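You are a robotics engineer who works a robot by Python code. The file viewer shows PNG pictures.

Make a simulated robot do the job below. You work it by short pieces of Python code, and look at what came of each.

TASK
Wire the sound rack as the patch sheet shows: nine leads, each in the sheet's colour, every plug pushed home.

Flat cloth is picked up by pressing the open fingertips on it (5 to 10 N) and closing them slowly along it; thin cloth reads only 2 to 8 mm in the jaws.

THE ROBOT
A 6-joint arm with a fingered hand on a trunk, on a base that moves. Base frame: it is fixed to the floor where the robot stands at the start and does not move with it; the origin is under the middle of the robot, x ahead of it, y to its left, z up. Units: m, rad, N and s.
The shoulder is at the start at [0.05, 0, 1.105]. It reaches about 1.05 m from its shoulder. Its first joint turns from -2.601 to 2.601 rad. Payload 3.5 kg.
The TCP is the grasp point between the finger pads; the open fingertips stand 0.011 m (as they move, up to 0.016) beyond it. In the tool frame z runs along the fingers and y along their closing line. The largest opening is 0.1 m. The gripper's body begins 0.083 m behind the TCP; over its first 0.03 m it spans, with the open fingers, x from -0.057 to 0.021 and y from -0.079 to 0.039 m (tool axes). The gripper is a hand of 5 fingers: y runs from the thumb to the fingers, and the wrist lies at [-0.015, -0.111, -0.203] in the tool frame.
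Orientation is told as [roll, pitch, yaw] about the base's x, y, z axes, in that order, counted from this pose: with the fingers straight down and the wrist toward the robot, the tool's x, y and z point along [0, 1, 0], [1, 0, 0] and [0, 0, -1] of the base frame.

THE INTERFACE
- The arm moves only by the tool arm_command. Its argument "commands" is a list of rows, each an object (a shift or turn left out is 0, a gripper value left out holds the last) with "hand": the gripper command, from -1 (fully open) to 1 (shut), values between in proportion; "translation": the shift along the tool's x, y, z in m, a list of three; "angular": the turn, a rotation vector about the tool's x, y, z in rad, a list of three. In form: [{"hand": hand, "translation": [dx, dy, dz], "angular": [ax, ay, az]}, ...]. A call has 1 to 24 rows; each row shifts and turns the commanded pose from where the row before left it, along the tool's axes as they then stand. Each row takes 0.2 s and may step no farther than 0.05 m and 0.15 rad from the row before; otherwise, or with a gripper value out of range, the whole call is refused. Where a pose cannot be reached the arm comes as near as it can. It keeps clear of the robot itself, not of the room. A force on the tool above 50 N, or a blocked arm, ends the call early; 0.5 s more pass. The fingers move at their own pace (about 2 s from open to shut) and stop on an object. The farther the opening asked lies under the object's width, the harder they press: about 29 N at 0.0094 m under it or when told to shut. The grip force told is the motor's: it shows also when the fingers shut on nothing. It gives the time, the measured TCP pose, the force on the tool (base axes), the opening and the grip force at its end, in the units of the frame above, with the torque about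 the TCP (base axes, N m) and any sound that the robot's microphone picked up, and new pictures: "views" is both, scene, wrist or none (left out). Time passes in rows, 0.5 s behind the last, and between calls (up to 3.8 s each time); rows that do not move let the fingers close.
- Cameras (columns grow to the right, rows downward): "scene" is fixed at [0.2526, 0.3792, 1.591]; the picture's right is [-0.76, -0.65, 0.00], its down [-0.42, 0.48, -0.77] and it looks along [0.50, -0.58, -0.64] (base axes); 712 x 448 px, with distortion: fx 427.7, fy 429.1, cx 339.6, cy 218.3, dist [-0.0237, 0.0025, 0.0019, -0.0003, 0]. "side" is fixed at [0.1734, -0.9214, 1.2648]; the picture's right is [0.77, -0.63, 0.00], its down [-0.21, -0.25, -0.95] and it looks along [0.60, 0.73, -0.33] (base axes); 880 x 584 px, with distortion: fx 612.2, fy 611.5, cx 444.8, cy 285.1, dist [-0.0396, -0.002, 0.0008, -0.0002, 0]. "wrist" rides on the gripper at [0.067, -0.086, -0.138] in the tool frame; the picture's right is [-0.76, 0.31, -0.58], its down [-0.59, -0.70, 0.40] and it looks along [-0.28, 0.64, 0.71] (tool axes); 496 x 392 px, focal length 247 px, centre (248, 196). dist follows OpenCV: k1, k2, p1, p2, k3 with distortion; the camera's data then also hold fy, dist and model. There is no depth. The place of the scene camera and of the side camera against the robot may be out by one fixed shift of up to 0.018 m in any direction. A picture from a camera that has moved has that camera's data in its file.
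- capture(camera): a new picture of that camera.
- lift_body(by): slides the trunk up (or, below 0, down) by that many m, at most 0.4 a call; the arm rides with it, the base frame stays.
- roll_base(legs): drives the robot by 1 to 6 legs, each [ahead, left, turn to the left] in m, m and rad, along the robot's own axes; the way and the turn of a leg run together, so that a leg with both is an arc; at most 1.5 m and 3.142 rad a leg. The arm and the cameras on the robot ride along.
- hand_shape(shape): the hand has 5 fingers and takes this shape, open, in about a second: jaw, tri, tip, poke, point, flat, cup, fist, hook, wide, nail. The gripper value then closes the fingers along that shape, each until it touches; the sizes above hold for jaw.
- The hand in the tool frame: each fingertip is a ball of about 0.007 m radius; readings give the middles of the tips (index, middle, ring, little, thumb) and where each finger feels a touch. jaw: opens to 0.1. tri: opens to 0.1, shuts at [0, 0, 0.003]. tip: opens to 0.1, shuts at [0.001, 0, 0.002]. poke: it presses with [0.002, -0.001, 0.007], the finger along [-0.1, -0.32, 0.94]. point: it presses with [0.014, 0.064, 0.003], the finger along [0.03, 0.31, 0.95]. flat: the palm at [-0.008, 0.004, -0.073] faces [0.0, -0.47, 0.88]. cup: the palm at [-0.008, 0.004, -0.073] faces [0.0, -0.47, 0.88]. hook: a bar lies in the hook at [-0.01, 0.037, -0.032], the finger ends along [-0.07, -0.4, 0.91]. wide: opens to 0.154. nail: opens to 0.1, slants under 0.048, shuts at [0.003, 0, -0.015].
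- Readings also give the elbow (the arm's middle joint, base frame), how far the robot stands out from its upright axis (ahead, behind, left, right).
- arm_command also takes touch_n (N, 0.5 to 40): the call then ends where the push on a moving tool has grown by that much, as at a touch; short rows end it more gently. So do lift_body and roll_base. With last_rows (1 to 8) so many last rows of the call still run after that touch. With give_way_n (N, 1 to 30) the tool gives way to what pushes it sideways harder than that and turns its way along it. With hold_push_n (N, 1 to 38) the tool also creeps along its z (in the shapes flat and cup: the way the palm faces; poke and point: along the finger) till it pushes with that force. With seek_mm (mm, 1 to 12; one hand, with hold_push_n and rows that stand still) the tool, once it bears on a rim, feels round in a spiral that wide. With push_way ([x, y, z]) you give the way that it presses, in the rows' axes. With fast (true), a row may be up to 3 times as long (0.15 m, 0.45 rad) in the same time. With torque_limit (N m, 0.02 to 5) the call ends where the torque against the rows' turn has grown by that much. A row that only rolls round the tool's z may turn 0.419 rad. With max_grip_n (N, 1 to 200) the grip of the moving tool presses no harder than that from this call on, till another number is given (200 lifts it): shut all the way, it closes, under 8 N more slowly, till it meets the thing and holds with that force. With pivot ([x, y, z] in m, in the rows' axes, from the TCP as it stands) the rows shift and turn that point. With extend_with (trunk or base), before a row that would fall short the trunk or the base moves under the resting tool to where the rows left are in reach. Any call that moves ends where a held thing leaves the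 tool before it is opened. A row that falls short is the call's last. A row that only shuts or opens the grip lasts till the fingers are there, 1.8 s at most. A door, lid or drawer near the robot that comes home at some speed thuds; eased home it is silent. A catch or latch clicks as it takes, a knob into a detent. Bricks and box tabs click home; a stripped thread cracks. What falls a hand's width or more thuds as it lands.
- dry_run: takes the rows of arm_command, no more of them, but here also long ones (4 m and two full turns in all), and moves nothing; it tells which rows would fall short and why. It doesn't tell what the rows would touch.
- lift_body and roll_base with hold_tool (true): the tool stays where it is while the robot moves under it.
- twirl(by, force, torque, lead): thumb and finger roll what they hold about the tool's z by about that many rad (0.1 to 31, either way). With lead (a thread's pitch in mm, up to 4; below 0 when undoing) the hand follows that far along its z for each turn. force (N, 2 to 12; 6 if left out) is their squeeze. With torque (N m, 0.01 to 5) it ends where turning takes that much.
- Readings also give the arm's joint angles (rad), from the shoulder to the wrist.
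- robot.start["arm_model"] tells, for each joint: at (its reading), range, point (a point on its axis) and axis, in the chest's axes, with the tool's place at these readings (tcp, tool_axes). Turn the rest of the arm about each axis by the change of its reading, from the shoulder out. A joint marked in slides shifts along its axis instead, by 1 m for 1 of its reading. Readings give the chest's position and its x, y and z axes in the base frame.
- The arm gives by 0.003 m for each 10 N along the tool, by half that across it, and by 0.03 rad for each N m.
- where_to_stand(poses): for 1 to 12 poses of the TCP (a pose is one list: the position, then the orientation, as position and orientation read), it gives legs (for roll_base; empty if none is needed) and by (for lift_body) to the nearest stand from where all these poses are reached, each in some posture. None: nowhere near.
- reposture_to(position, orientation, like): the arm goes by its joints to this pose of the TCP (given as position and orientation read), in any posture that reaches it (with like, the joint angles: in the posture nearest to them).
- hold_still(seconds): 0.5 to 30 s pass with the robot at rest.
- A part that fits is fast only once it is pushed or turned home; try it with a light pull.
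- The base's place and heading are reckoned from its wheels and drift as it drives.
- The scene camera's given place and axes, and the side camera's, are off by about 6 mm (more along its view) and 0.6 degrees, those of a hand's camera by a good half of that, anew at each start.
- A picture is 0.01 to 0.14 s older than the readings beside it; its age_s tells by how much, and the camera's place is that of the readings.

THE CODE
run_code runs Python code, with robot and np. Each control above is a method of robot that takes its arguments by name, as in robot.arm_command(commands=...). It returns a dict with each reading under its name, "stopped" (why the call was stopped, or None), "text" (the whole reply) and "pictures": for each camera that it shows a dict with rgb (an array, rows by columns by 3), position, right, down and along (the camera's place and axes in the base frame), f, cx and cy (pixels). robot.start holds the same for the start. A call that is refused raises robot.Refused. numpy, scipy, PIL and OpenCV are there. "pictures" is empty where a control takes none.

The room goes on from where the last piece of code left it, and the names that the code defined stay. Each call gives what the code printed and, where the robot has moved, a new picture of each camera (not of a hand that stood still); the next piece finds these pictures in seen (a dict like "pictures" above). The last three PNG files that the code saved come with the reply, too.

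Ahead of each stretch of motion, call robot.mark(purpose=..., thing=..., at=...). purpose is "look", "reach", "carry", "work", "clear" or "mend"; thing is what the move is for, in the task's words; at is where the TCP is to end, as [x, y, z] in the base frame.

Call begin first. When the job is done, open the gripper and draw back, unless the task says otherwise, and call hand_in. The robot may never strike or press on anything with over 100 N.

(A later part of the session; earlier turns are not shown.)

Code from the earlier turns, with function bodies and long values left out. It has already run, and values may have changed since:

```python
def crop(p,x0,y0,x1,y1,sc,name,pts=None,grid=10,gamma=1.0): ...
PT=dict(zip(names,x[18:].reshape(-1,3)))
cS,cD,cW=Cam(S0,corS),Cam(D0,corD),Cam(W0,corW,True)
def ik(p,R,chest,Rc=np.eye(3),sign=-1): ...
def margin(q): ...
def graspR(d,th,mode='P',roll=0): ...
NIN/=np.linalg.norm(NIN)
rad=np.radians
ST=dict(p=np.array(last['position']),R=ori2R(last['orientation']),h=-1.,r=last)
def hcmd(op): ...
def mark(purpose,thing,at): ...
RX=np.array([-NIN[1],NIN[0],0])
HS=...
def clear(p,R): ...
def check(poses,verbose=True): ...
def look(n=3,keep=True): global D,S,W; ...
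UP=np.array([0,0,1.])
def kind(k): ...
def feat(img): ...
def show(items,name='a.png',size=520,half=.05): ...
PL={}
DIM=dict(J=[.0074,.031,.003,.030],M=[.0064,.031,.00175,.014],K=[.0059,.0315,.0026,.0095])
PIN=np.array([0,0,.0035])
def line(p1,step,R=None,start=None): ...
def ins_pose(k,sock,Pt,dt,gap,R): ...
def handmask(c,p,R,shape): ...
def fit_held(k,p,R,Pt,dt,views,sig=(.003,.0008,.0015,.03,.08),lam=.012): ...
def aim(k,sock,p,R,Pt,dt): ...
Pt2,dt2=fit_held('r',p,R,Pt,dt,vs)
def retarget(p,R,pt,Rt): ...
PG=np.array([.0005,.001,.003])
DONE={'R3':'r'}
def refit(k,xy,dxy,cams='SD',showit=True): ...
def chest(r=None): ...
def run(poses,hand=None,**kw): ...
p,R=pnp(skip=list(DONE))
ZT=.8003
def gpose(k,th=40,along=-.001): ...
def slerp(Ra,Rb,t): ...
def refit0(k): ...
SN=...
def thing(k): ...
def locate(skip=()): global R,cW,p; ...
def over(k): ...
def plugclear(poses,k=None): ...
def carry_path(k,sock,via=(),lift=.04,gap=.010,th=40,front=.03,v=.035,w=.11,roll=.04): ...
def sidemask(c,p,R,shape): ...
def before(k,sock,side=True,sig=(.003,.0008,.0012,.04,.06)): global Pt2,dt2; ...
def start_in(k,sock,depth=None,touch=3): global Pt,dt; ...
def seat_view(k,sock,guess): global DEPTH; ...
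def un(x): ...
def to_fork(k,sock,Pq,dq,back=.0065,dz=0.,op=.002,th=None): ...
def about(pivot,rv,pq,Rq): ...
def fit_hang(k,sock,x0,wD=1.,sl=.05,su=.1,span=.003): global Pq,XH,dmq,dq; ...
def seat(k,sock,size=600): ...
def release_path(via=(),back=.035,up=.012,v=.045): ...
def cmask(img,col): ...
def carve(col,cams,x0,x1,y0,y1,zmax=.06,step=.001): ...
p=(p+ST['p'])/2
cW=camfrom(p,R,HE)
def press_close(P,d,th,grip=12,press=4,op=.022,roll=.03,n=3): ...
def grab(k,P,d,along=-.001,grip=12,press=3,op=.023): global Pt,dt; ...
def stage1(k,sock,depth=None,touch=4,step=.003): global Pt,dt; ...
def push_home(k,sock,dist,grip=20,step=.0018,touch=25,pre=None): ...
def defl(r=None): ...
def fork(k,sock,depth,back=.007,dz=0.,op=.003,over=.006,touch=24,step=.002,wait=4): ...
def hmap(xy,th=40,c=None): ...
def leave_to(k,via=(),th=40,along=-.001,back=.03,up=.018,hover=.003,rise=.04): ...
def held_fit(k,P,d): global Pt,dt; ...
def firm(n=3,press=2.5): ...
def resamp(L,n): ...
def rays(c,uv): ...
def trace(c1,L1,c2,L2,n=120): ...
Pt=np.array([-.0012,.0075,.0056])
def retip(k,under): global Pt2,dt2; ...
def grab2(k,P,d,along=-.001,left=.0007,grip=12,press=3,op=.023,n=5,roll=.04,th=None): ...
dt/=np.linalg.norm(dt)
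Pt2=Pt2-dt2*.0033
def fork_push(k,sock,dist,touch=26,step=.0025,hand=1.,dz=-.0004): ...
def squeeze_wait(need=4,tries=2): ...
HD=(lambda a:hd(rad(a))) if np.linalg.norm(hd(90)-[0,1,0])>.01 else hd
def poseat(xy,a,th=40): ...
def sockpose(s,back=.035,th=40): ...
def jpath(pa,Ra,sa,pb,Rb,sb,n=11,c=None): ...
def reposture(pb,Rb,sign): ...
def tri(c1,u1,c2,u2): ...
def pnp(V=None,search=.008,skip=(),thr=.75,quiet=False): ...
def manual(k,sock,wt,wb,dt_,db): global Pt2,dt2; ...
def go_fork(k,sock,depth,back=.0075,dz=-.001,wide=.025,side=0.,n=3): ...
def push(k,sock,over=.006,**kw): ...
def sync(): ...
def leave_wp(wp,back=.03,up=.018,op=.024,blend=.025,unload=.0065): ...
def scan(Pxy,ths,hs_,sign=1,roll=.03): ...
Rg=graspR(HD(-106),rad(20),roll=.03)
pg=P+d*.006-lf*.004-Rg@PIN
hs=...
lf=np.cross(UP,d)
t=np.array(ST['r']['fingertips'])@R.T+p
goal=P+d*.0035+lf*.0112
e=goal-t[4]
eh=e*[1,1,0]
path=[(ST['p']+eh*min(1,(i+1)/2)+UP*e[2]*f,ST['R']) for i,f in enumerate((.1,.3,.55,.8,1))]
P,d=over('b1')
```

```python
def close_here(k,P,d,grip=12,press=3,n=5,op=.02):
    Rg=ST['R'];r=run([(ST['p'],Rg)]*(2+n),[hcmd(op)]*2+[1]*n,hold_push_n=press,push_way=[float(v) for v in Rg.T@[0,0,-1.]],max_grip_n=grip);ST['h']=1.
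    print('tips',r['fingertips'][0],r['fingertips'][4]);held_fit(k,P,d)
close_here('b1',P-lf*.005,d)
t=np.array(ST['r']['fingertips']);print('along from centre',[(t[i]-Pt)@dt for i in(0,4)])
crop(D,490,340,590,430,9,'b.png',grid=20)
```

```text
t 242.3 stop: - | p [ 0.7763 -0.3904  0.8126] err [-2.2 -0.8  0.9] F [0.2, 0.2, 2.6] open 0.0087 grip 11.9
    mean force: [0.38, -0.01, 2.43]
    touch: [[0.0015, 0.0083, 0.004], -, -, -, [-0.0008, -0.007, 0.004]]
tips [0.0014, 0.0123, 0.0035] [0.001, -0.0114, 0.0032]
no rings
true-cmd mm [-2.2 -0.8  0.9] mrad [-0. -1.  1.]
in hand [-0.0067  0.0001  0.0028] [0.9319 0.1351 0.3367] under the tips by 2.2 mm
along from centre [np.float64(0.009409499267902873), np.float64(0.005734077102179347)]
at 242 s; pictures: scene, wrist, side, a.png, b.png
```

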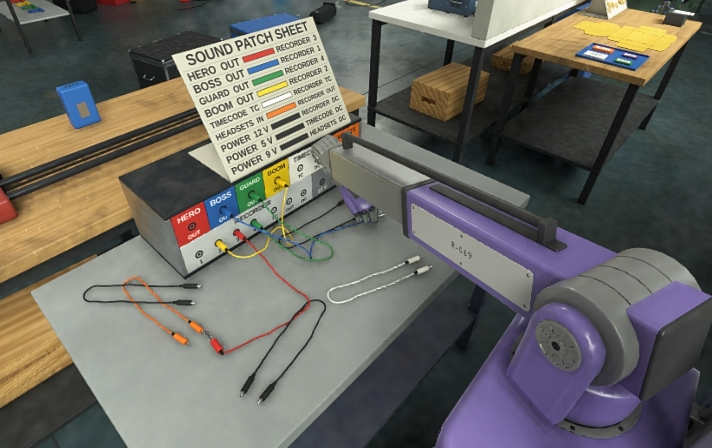

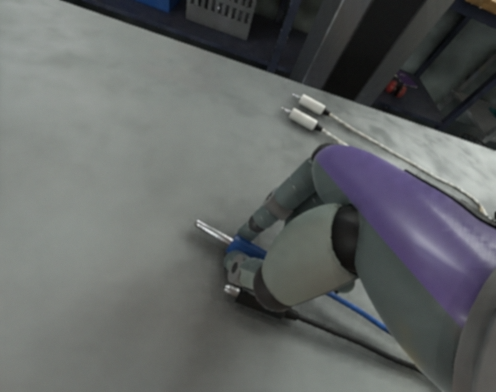

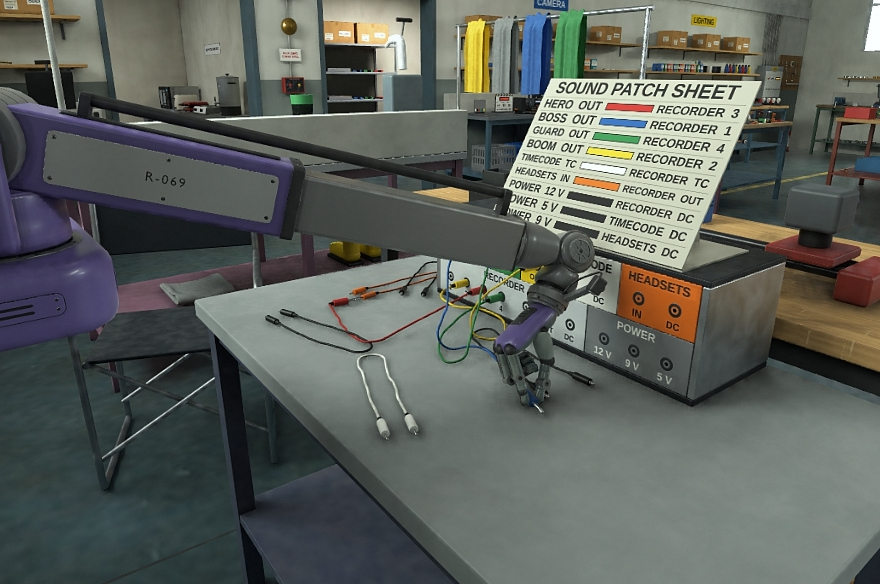

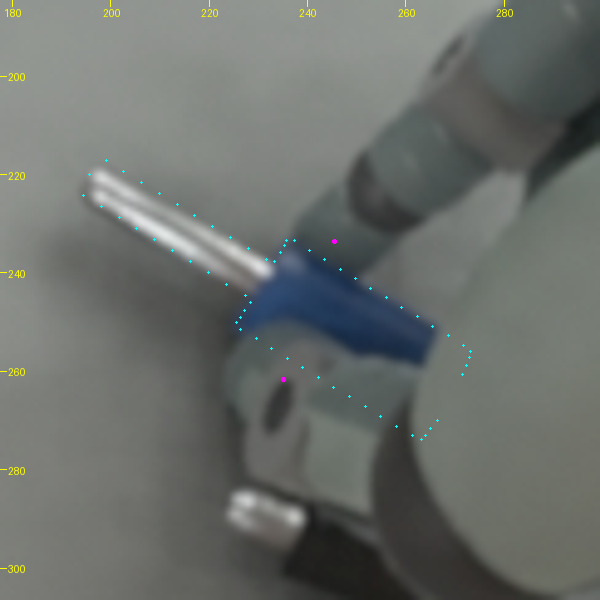

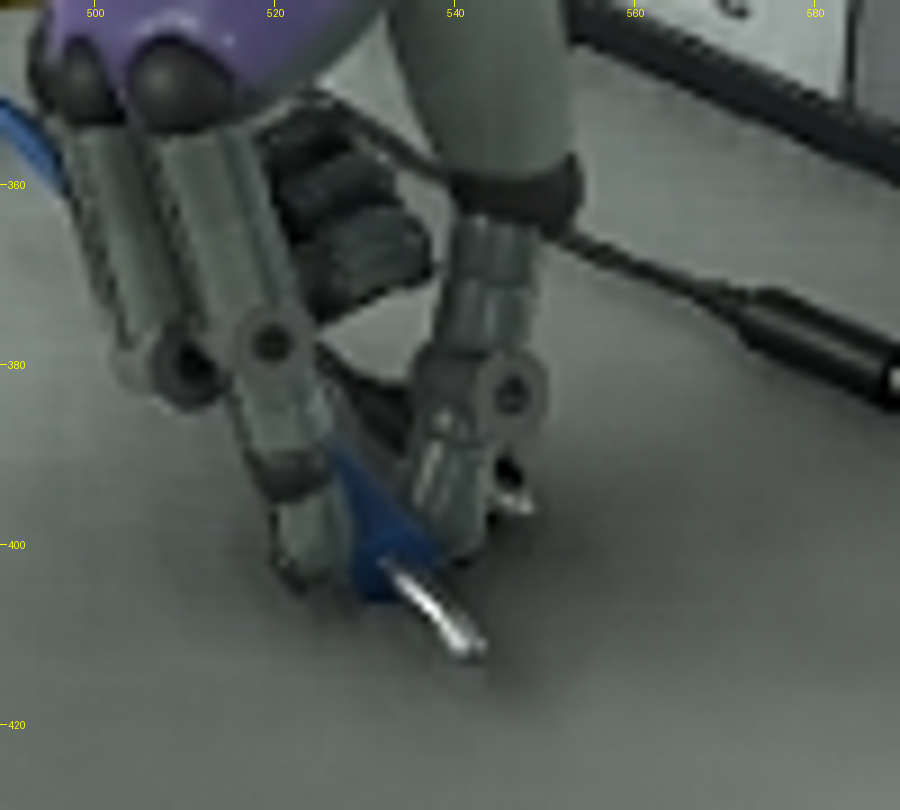

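```python
dt=np.array([.937,.06,.34]);dt/=np.linalg.norm(dt)
path=carry_path('b1','R1',via=[((.755,-.33,.90),.2),((.765,-.15,.945),.6),((.80,.03,.92),.95)],lift=.025,gap=.011,th=20,front=.035,v=.04,w=.13)
mark('carry',thing('b1')+' to '+SN['R1'],path[-1][0])
r=run(path)
print(r['fingertips'][0],r['fingertips'][4])
robot.capture(camera='wrist')
def before(k,sock,side=True,sig=(.002,.0006,.001,.05,.04),off=0.):
    global Pt2,dt2
    locate();t=np.array(ST['r']['fingertips']);P0=Pt.copy();P0[1]=(t[0,1]+t[4,1])/2+off
    vs=[(cW,feat(W['f32']),1,handmask(cW,p,R,W['rgb'].shape))]
    if side: vs.append((cD,feat(D['f32']),.7,sidemask(cD,p,R,D['rgb'].shape)))
    Pt2,dt2=fit_held(k,p,R,P0,dt,vs,sig);aim(k,sock,p,R,Pt2,dt2)
    eu=np.cross(dt2,[0,1,0]);eu*=np.sign((R@eu)[2]);print('plug',Pt2,dt2,'under the tips by %.1f mm'%(((t[0]+t[4])/2-Pt2)@eu*1e3))
    show([(c,im['rgb'],p+R@Pt2,R@dt2,DIM[kind(k)],[PT[sock]]) for c,im in((cW,W),(cD,D))],size=750,half=.045)
before('b1','R1')
```

```text
22 rows; margin 0.079 (joint 5, row 1) max step [0.06 0.02 0.   0.03 0.05 0.06 0.09] end [-0.3   1.34  0.    0.21  2.43  1.29 -0.98] | table 0.029 (0, 4) rack 0.016 (0, 17)
gap to seated plugs 0.021, pin to rack 0.011
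t 248.0 stop: - | p [0.9286 0.045  0.8542] err [ 0.2  3.  -2.7] F [-0.2, -0.4, 0.3] open 0.0147 grip 5.0
    touch: [[0.0006, 0.0089, 0.0037], -, -, -, [0.0014, -0.006, 0.0036]]
[0.0007, 0.0123, 0.0031] [0.001, -0.0114, 0.0032]
pnp 2 rings; shift [ 0.3 -1.4  0.2  0.   0.5  0.1] rms px 0.02 bad []
true-cmd mm [ 0.4  1.6 -2.5] mrad [ 4. -6.  3.]
held: along/side/up mm [ 0.1  0.4 -1.4] yaw/pitch [0.058 0.023]
tip: gap 10.5 left -1.5 up -2.7 mm; axis left -0.055 up 0.026
plug [-0.007   0.0009  0.0041] [0.9411 0.1171 0.3172] under the tips by 3.4 mm
at 248 s; pictures: scene, wrist, side, a.png
```

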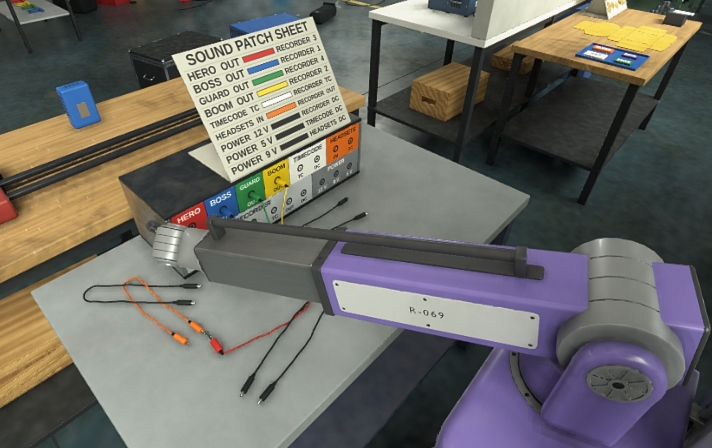

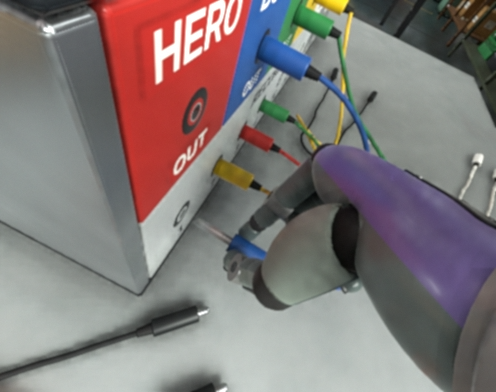

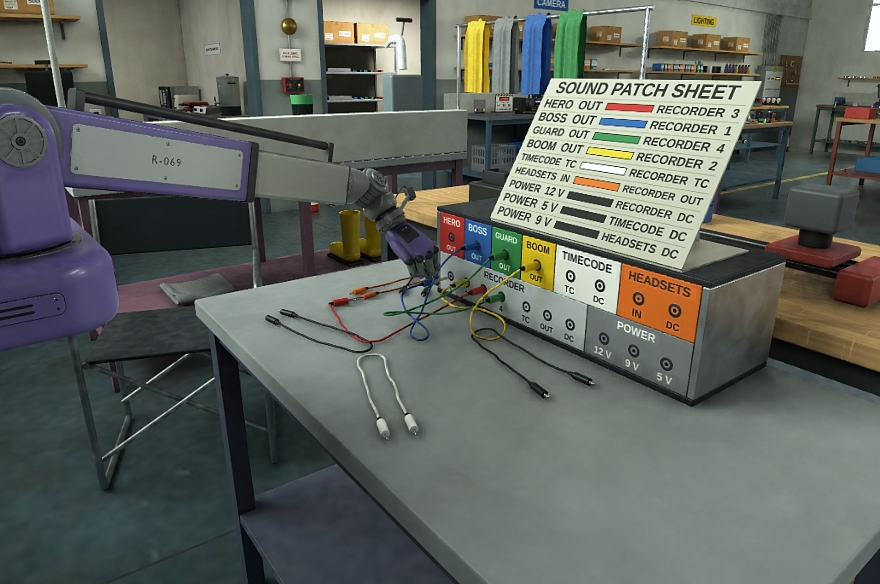

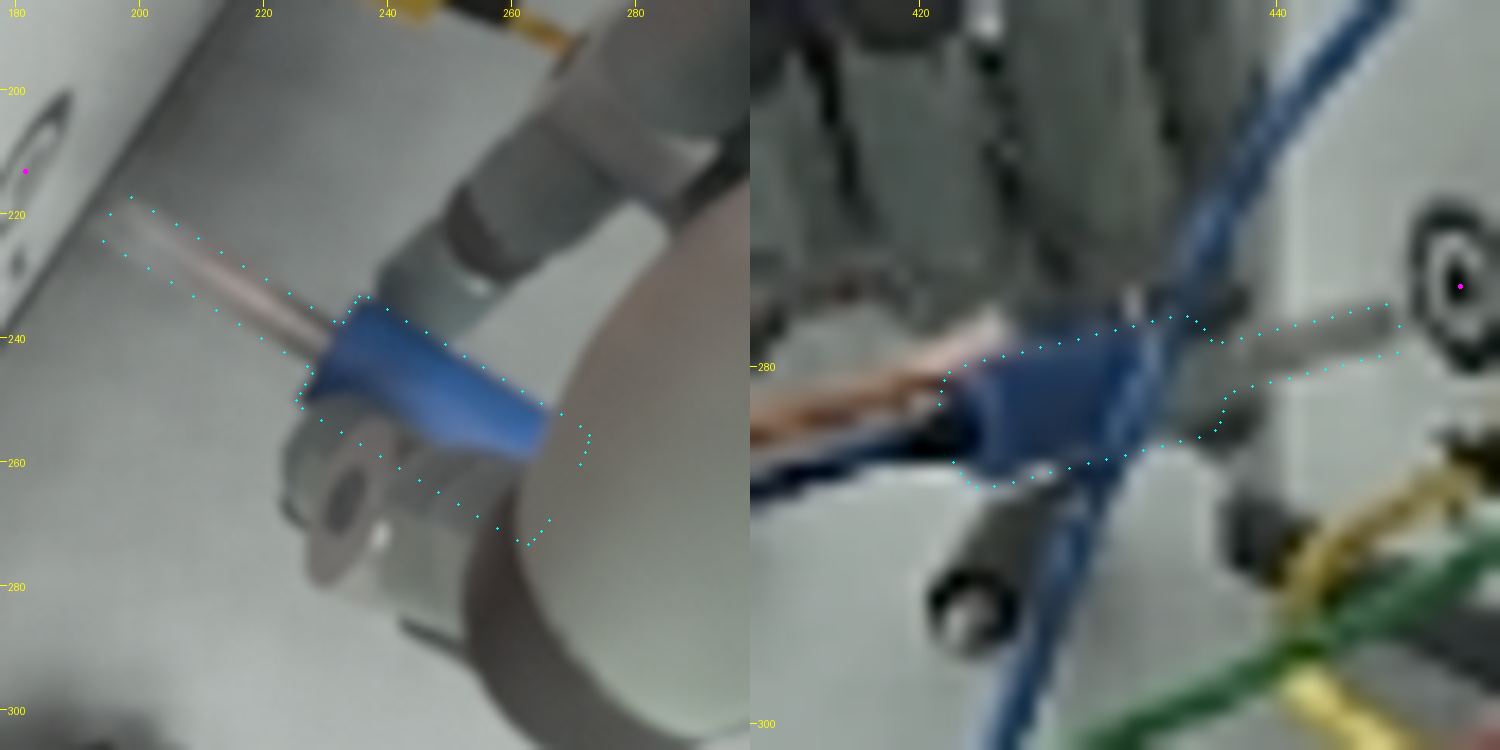

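```python
print(clear(*ins_pose('b1','R1',Pt2,dt2,-.0135,R))[1].round(3))
g=stage1('b1','R1',depth=.0135)
fit_hang('b1','R1',[g,0,0],su=.04,span=.001)
```

```text
[0.016 0.02  0.022 0.028 0.026 0.032 0.036 0.038 0.054 0.067 0.07  0.052 0.077 0.078 0.039 0.049 0.022 0.088 0.127 0.197]
t 250.2 stop: - | p [0.9512 0.0401 0.8607] err [-1.2 -0.1  0. ] F [-4.1, 0.3, 0.2] open 0.0105 grip 8.3
    touch: [[0.0012, 0.0074, 0.0052], -, -, -, [-0.0004, -0.0062, 0.0045]]
tips [0.0007, 0.0123, 0.0028] [0.001, -0.0114, 0.0032]
pnp 1 rings; shift [-0.1  0.1 -0.1 -0.   0.  -0. ] rms px 0.00 bad []
true-cmd mm [-1.3 -0.1 -0. ] mrad [ 1. -4.  2.]
tip: gap -11.8 left -1.8 up 2.4 mm; axis left -0.001 up -0.001
depth 15.8 of 30.0 mm, axis left 0.041 up -0.008
tip from the body middle along/left/up [  3.7 -11.3   5.5]
tip from the body middle along/left/up [ 2.3 12.3  6.2]
at 250 s; pictures: scene, wrist, side, a.png
```

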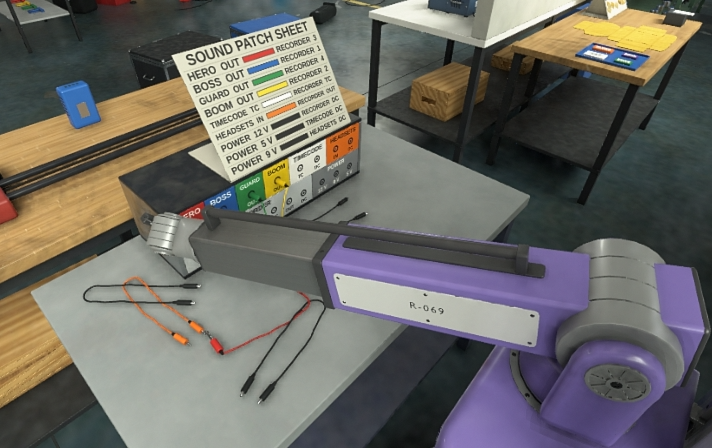

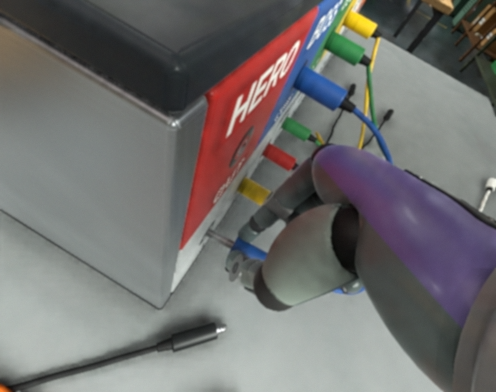

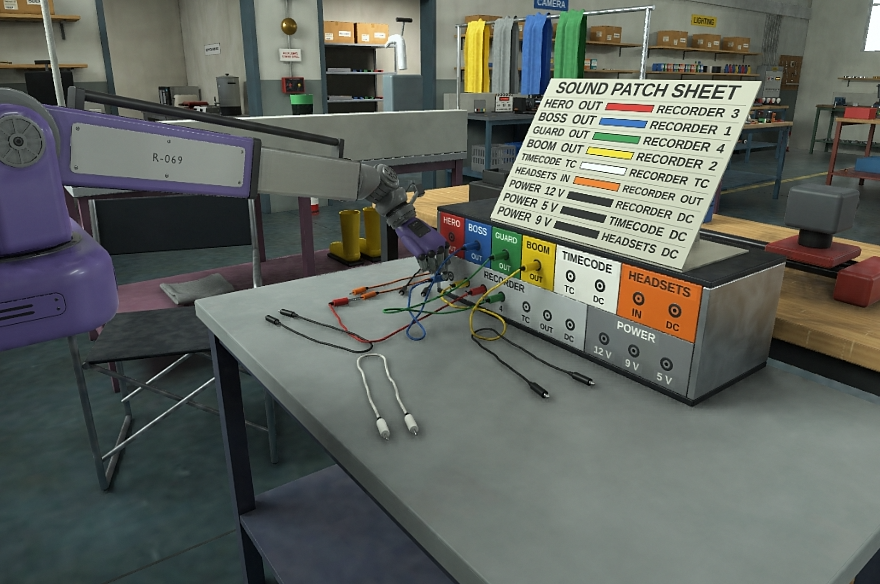

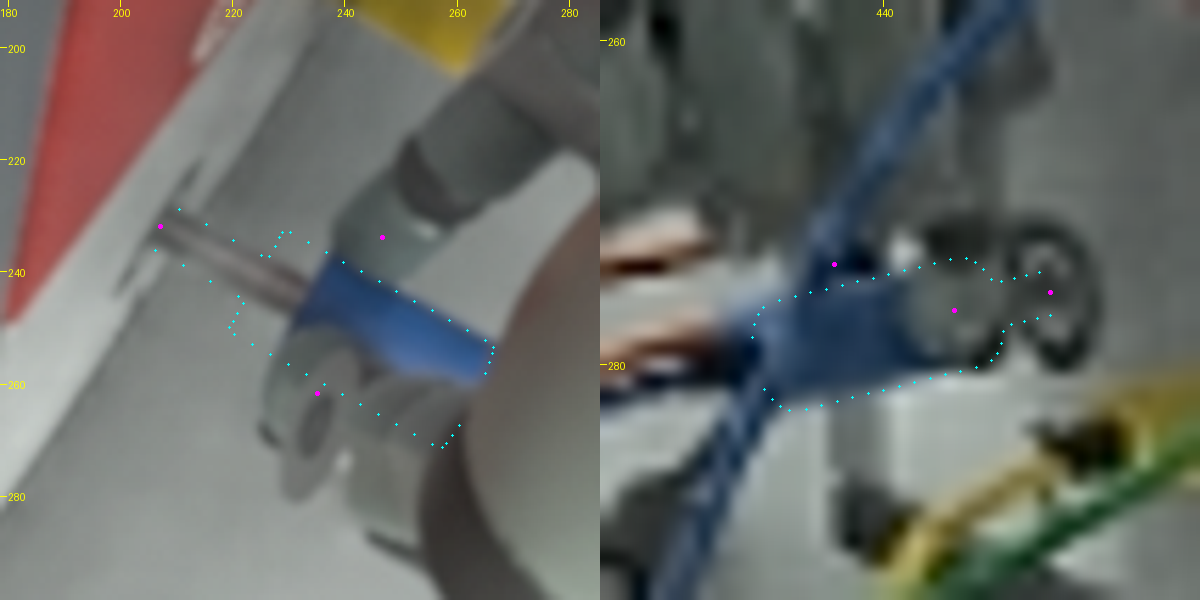

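```python
def go_fork(k,sock,depth,back=.0075,dz=-.001,wide=.025,side=0.,n=3,th=None):
    dm=DIM[kind(k)];gap=dm[3]-depth;Rn=R if th is None else graspR(NIN,rad(th),roll=.04)
    pn=PT[sock]-NIN*(gap+dm[1]+back)+UP*dz+RX*side-Rn@PG
    p1,R1=retarget(p,R,pn,Rn);p0=ST['p'].copy();e=p1-p0;lat=RX*(e@RX);Ra=ST['R']
    path=[(p0+lat*.3,Ra),(p0+lat,Ra)]+[(p0+lat+(e-lat)*f,slerp(Ra,R1,f)) for f in(.3,.7,1)]+[(p1,R1)]*n
    mark('work',thing(k)+' into '+SN[sock],p1)
    r=run(path,hand=[hcmd(wide)]*5+[1.]*n);ST['h']=1.
    print('tips',r['fingertips'][0],r['fingertips'][4])
    robot.capture(camera='wrist');locate(skip=[sock]);seat(k,sock)
go_fork('b1','R1',.0105,th=38,dz=-.0012)
```

```text
t 254.7 stop: - | p [0.9197 0.0434 0.8523] err [-1.   0.3 -0.6] F [-1.8, 0.1, -0.6] open 0.0173 grip 5.0
    mean force: [-0.13, 0.33, 0.26]
    touch: [[0.005, 0.0108, 0.005], -, -, -, [0.0046, -0.0039, 0.0048]]
tips [0.0007, 0.0153, 0.0027] [-0.0005, -0.0082, 0.0021]
pnp 2 rings; shift [ 0.8 -0.1  0.4 -0.1  0.1 -1. ] rms px 0.05 bad []
true-cmd mm [-0.2  0.2 -0.2] mrad [-2. -2.  6.]
fingertip back/left/up from the socket [ 56.8 -14.   -1.6]
fingertip back/left/up from the socket [58.3  9.5 -0.9]
at 255 s; pictures: scene, wrist, side, a.png
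```

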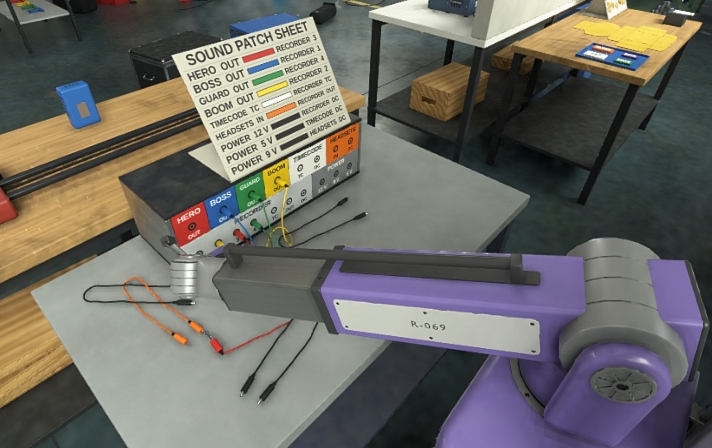

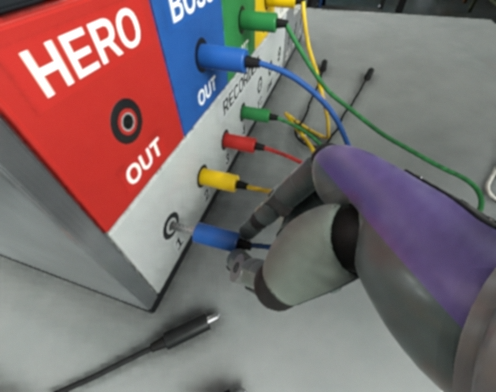

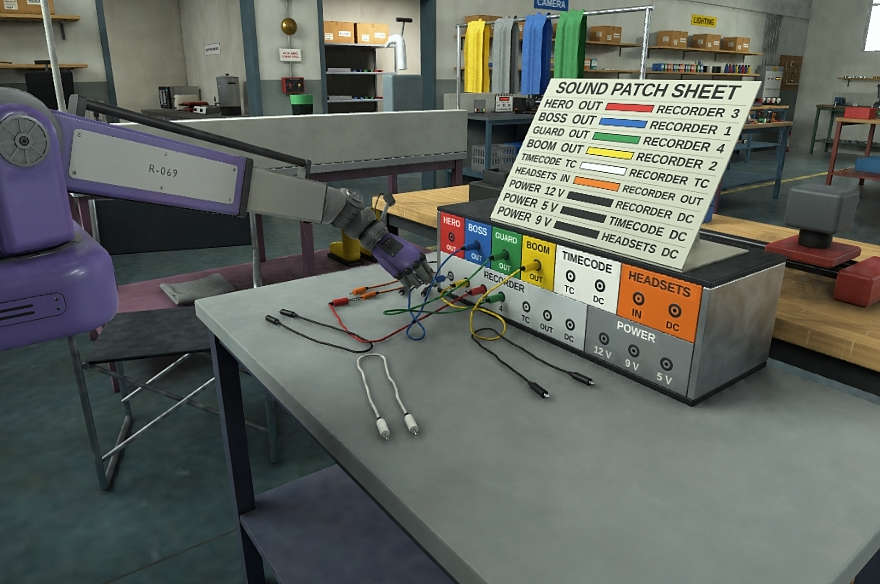

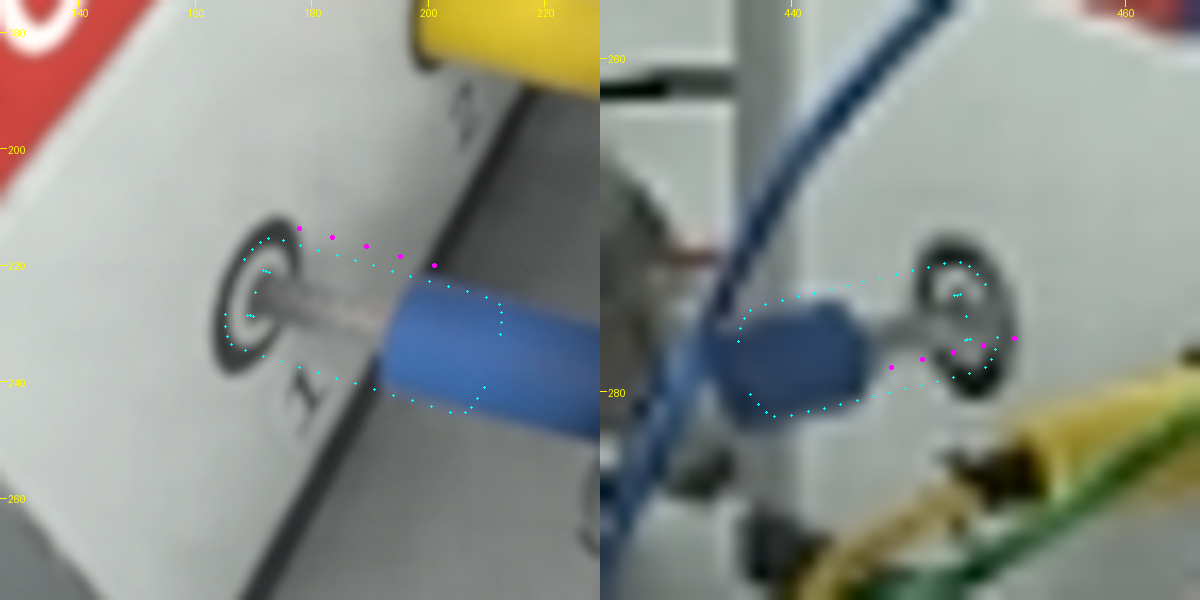

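```python
p1=ST['p']-NIN*.003+RX*.0015
r=run([(p1,ST['R'])]*3,1.);print('tips',r['fingertips'][0],r['fingertips'][4])
robot.capture(camera='wrist');locate(skip=['R1']);seat('b1','R1')
```

```text
t 255.9 stop: - | p [0.9171 0.0436 0.8527] err [-0.7 -1.1 -0.2] F [-0.9, 0.8, 0.4] open 0.0157 grip 5.1
    mean force: [0.09, 0.16, 0.04]
    touch: [[0.0022, 0.0077, 0.0028], -, -, -, [0.0019, 0.0002, 0.0015]]
tips [0.0006, 0.0116, 0.003] [0.0007, -0.0058, 0.0013]
pnp 2 rings; shift [ 0.8  0.9 -0.1 -0.4 -0.1 -0.8] rms px 0.03 bad []
true-cmd mm [ 0.1 -0.2 -0.3] mrad [-2. -2.  6.]
fingertip back/left/up from the socket [59.4 -9.1 -1.8]
fingertip back/left/up from the socket [60.4  8.2  0.3]
at 256 s; pictures: scene, wrist, side, a.png
```

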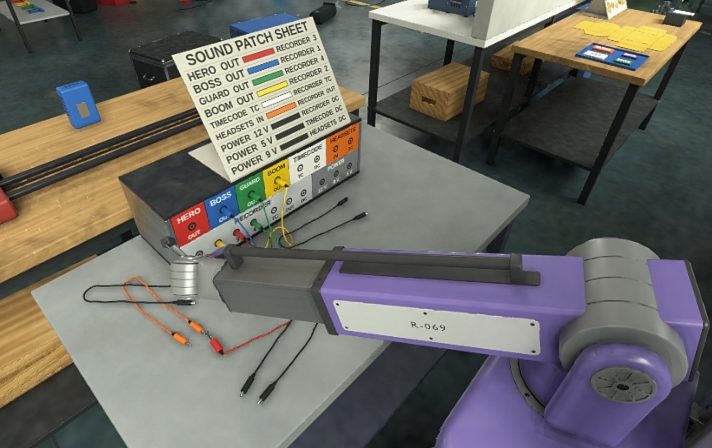

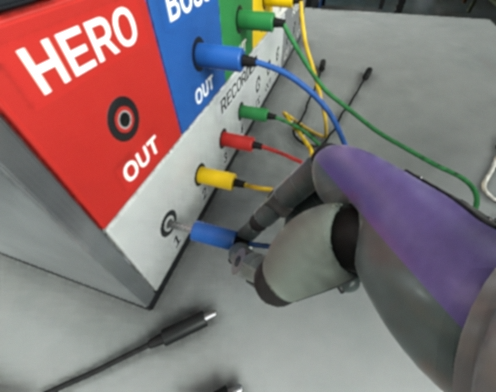

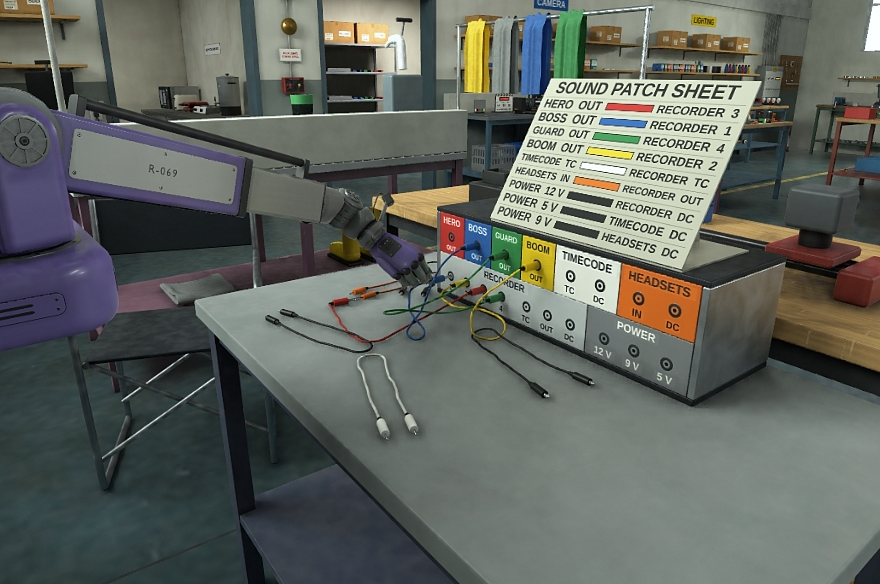

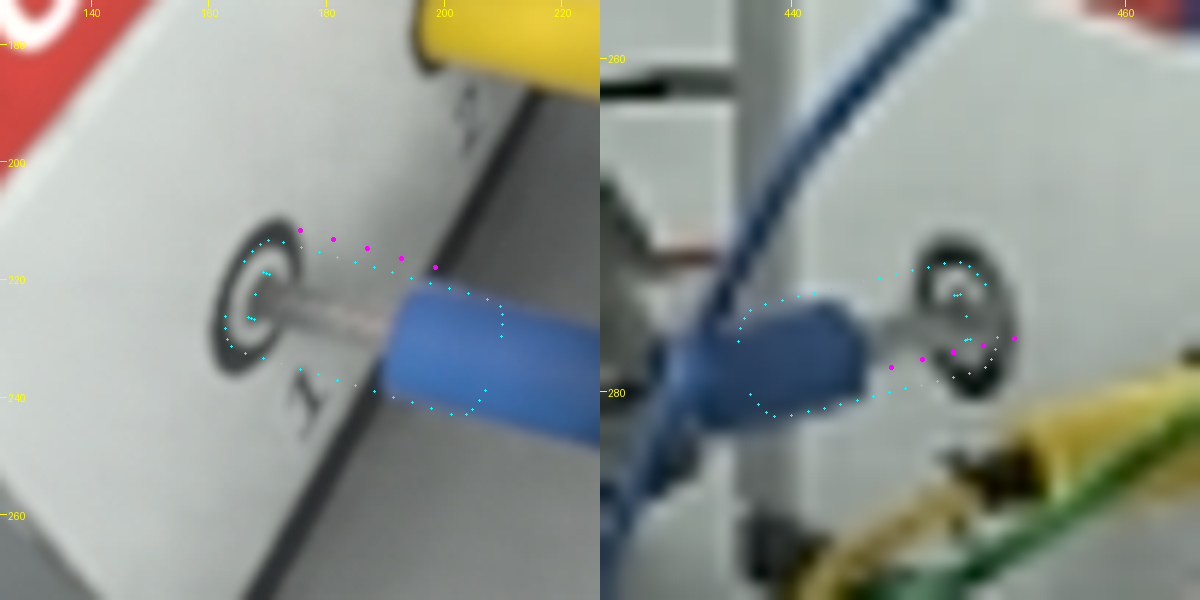

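```python
def push(k,sock,over=.0065,give=2,step=.0022,touch=28):
    t=np.array(ST['r']['fingertips'])@R.T+p;back=-((t[0]+t[4])/2-PT[sock])@NIN
    path=line(ST['p']+NIN*(back-(DIM[kind(k)][1]+.005)+over),step)
    mark('work',thing(k)+' into '+SN[sock],path[-1][0])
    r=run(path,hand=1.,give_way_n=give,touch_n=touch);print('tips',r['fingertips'][0],r['fingertips'][4])
    robot.capture(camera='wrist');locate(skip=[sock]);seat(k,sock);sync();return r
r=push('b1','R1')
```

```text
t 259.0 stop: - | p [0.9425 0.0441 0.8545] err [-5.7  0.7  1.6] F [-13.8, 1.8, 0.9] open 0.0111 grip 11.9
    touch: [[0.0038, 0.0091, 0.0039], -, -, -, [-0.0006, 0.0003, 0.0032]]
    heard: snap
tips [0.001, 0.0105, 0.003] [-0.0014, -0.0048, 0.0021]
pnp 2 rings; shift [-1.  -0.2 -0.6 -0.3  0.2 -0.6] rms px 0.04 bad []
true-cmd mm [-6.7  0.5  1. ] mrad [ -2.  -0. -10.]
fingertip back/left/up from the socket [35.7 -7.7 -0.2]
fingertip back/left/up from the socket [38.   7.7 -0.4]
at 259 s; pictures: scene, wrist, side, a.png
```

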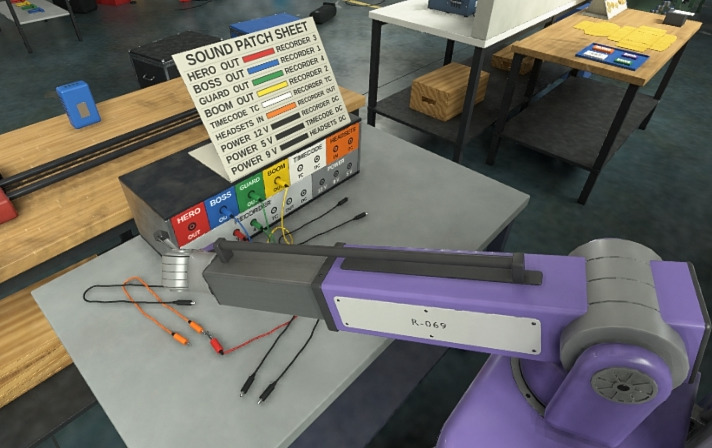

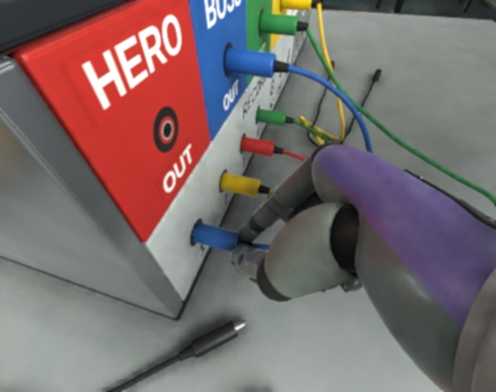

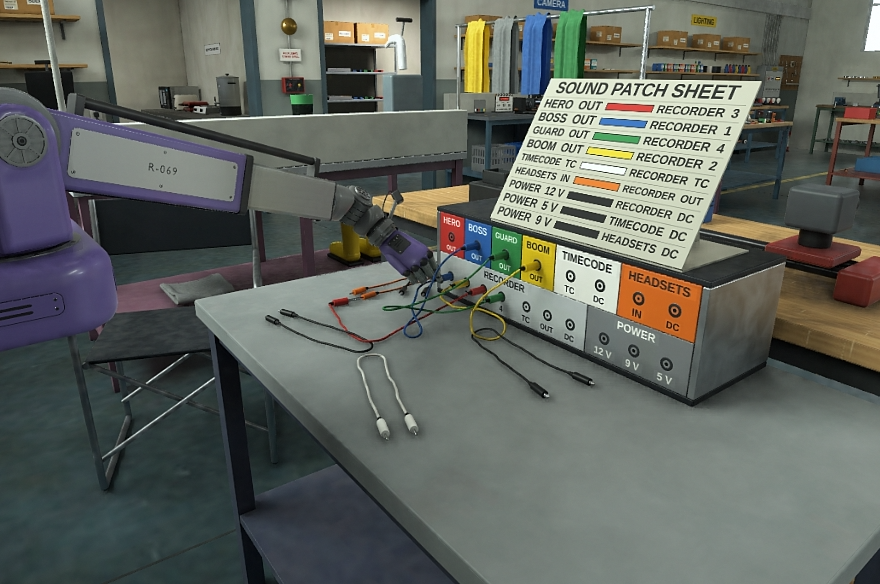

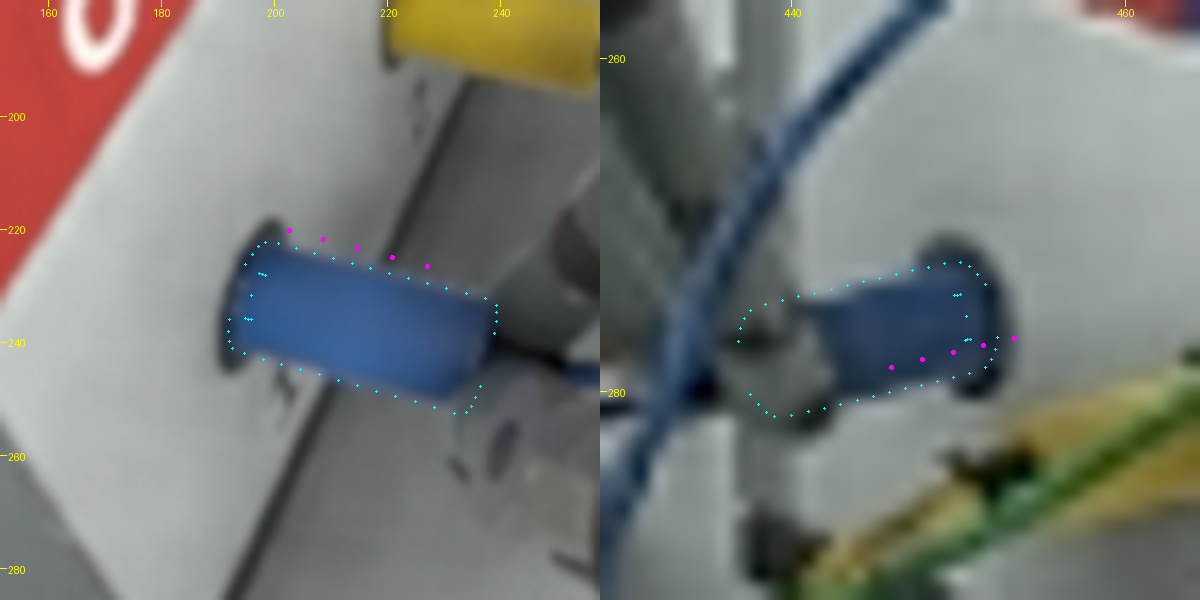

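```python
DONE['R1']='b'
show(refit('C2',PL['C2'][0][:2],PL['C2'][1][:2],'SD')+refit('C1',PL['C1'][0][:2],PL['C1'][1][:2],'SD'),size=400)
def pcl(q,Rq):
    C=HS[:,:3]@Rq.T+q;m=9
    for sk in DONE:
        e=C-PT[sk];t=np.clip(-e@NIN,0,.040);m=min(m,(np.linalg.norm(e+t[:,None]*NIN,axis=1)-HS[:,3]-.006).min())
    return m
def scan(Pxy,ths,hs_,sign=1,roll=.03):
    print('    '+''.join('%18d'%h for h in hs_))
    for th in ths:
        o=''
        for h in hs_:
            Rg=graspR(HD(h),rad(th),roll=roll);pg=np.r_[Pxy[:2],ZT+.0095]-Rg@PIN;m=margin(ik(pg,Rg,*chest(),sign));o+='  %5.2f/%d %4.0f%4.0f'%(m[0],m[1],clear(pg,Rg)[1].min()*1e3,pcl(pg,Rg)*1e3)
        print('%3d '%th,o)
scan(PL['C2'][0],(25,30,35,40),(-100,-95,-90,-85,-80,-75))
scan(PL['C1'][0],(30,35,40,45),(-65,-60,-55,-50,-45,-40))
for th in(25,30,35,40):
    q,Rq=sockpose('RDC',.019,th);print(th,clear(q,Rq)[1].min().round(3),pcl(q,Rq).round(3))
```

```text
C2 [ 0.8095 -0.3755  0.8062] [-0.2326 -0.9726  0.    ]
C1 [ 0.8913 -0.3934  0.8062] [-0.0085 -1.      0.    ]
                  -100               -95               -90               -85               -80               -75
 25     0.06/3  -14  41   0.11/3   -6  33   0.16/3    2  27   0.21/3   12  23   0.27/3   22  22   0.33/3   33  23
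 30     0.05/3  -17  23   0.11/3   -7  15   0.17/3    3   9   0.23/3   14   7   0.29/3   25   8   0.35/3   38  13
 35     0.04/3  -19   5   0.10/3   -8  -3   0.17/3    3  -8   0.23/3   15  -8   0.30/3   28  -3   0.37/3   42   6
 40     0.03/3  -21 -12   0.10/3   -9 -21   0.16/3    3 -25   0.23/3   17 -20   0.31/3   31 -10   0.38/3   45   4
                   -65               -60               -55               -50               -45               -40
 30     0.08/3  -24  -2   0.15/3  -21  -3   0.21/3  -16  -2   0.28/3  -10   4   0.34/3   -4  12   0.40/3    3  22
 35     0.11/3  -19 -18   0.18/3  -14 -17   0.25/3   -7 -11   0.32/3   -0  -1   0.38/3    7  11   0.45/3   14  24
 40     0.13/3  -13 -32   0.20/3   -6 -27   0.28/3    1 -15   0.35/3    9  -1   0.42/3   17  13   0.48/3   25  28
 45     0.14/3   -7 -40   0.22/3    1 -27   0.30/3   10 -12   0.37/3   18   3   0.44/3   27  19   0.51/3   36  35
25 0.007 0.021
30 0.011 0.026
35 0.011 0.032
40 0.011 0.038
at 259 s; pictures: a.png
```

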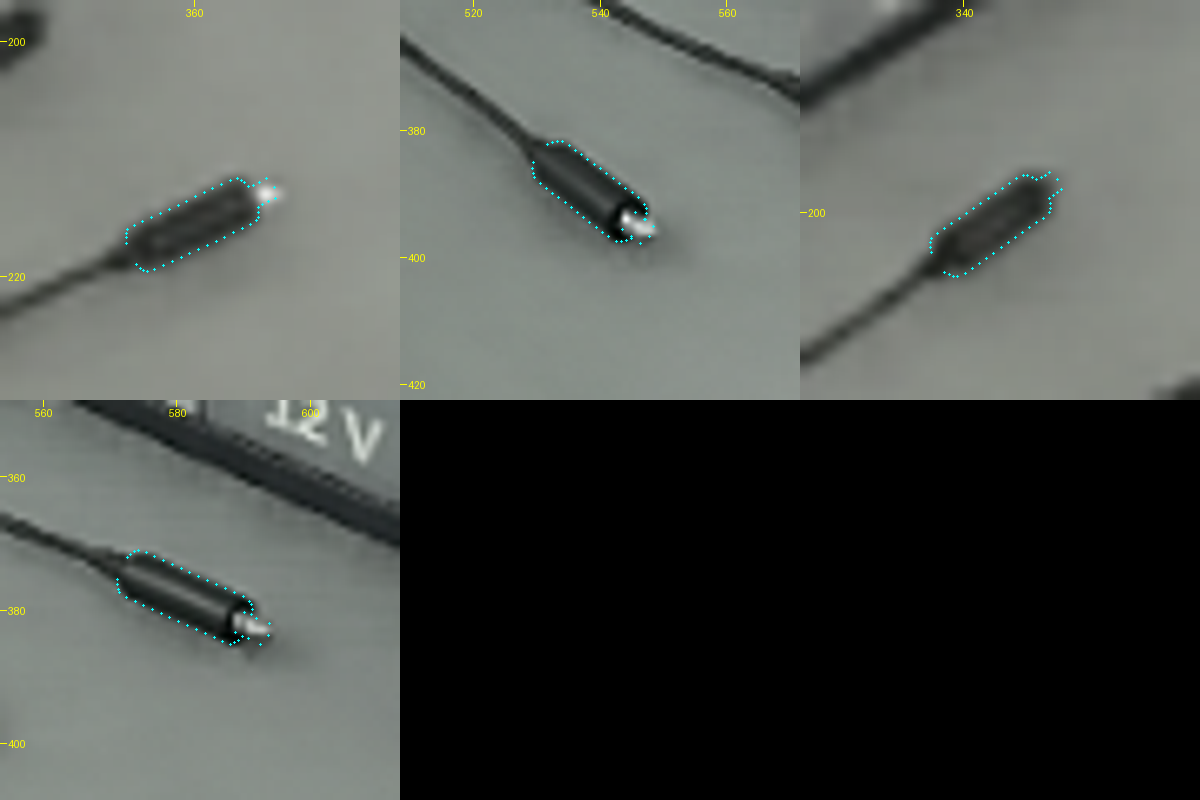

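```python
P,d=PL['C2']
Rg=graspR(HD(-86),rad(28),roll=.03);pg=P-d*.003-Rg@PIN;pg[2]=ZT+.0095-(Rg@PIN)[2]
path,hs=leave_wp([(np.array([.835,.02,.96]),slerp(ST['R'],Rg,.1)),(np.array([.775,-.24,.955]),slerp(ST['R'],Rg,.7)),(pg+[-.008,0,.06],Rg),(pg+[0,0,.005],Rg)],op=.021,up=.03)
print(min(pcl(*q) for q in path[6:]))
mark('reach',thing('C2'),path[-1][0])
r=run(path,hs)
robot.capture(camera='wrist')
P,d=over('C2')
crop(D,490,340,610,430,8,'b.png',grid=20)
```

```text
21 rows; margin 0.190 (joint 5, row 17) max step [0.07 0.04 0.   0.04 0.03 0.08 0.05] end [ 0.28  1.29  0.    0.29  2.54  1.77 -0.16] | table 0.025 (20, 4) rack 0.010 (20, 17)
gap to seated plugs 0.015, pin to rack 9.000
0.015395205206849857
t 264.4 stop: - | p [ 0.814  -0.3696  0.8179] err [3.9 1.3 0. ] F [-1.0, 0.4, -0.3] open 0.0208 grip 0.0
no rings
true-cmd mm [3.9 1.3 0. ] mrad [-0. -2. 10.]
planned plug from pinch along/left/up mm [ 5.2 -3.6 -8.6] turn 0.0
seen plug from pinch along/left/up mm [ 4.3 -3.  -8.6] turn -0.005
at 264 s; pictures: scene, wrist, side, a.png, b.png
```

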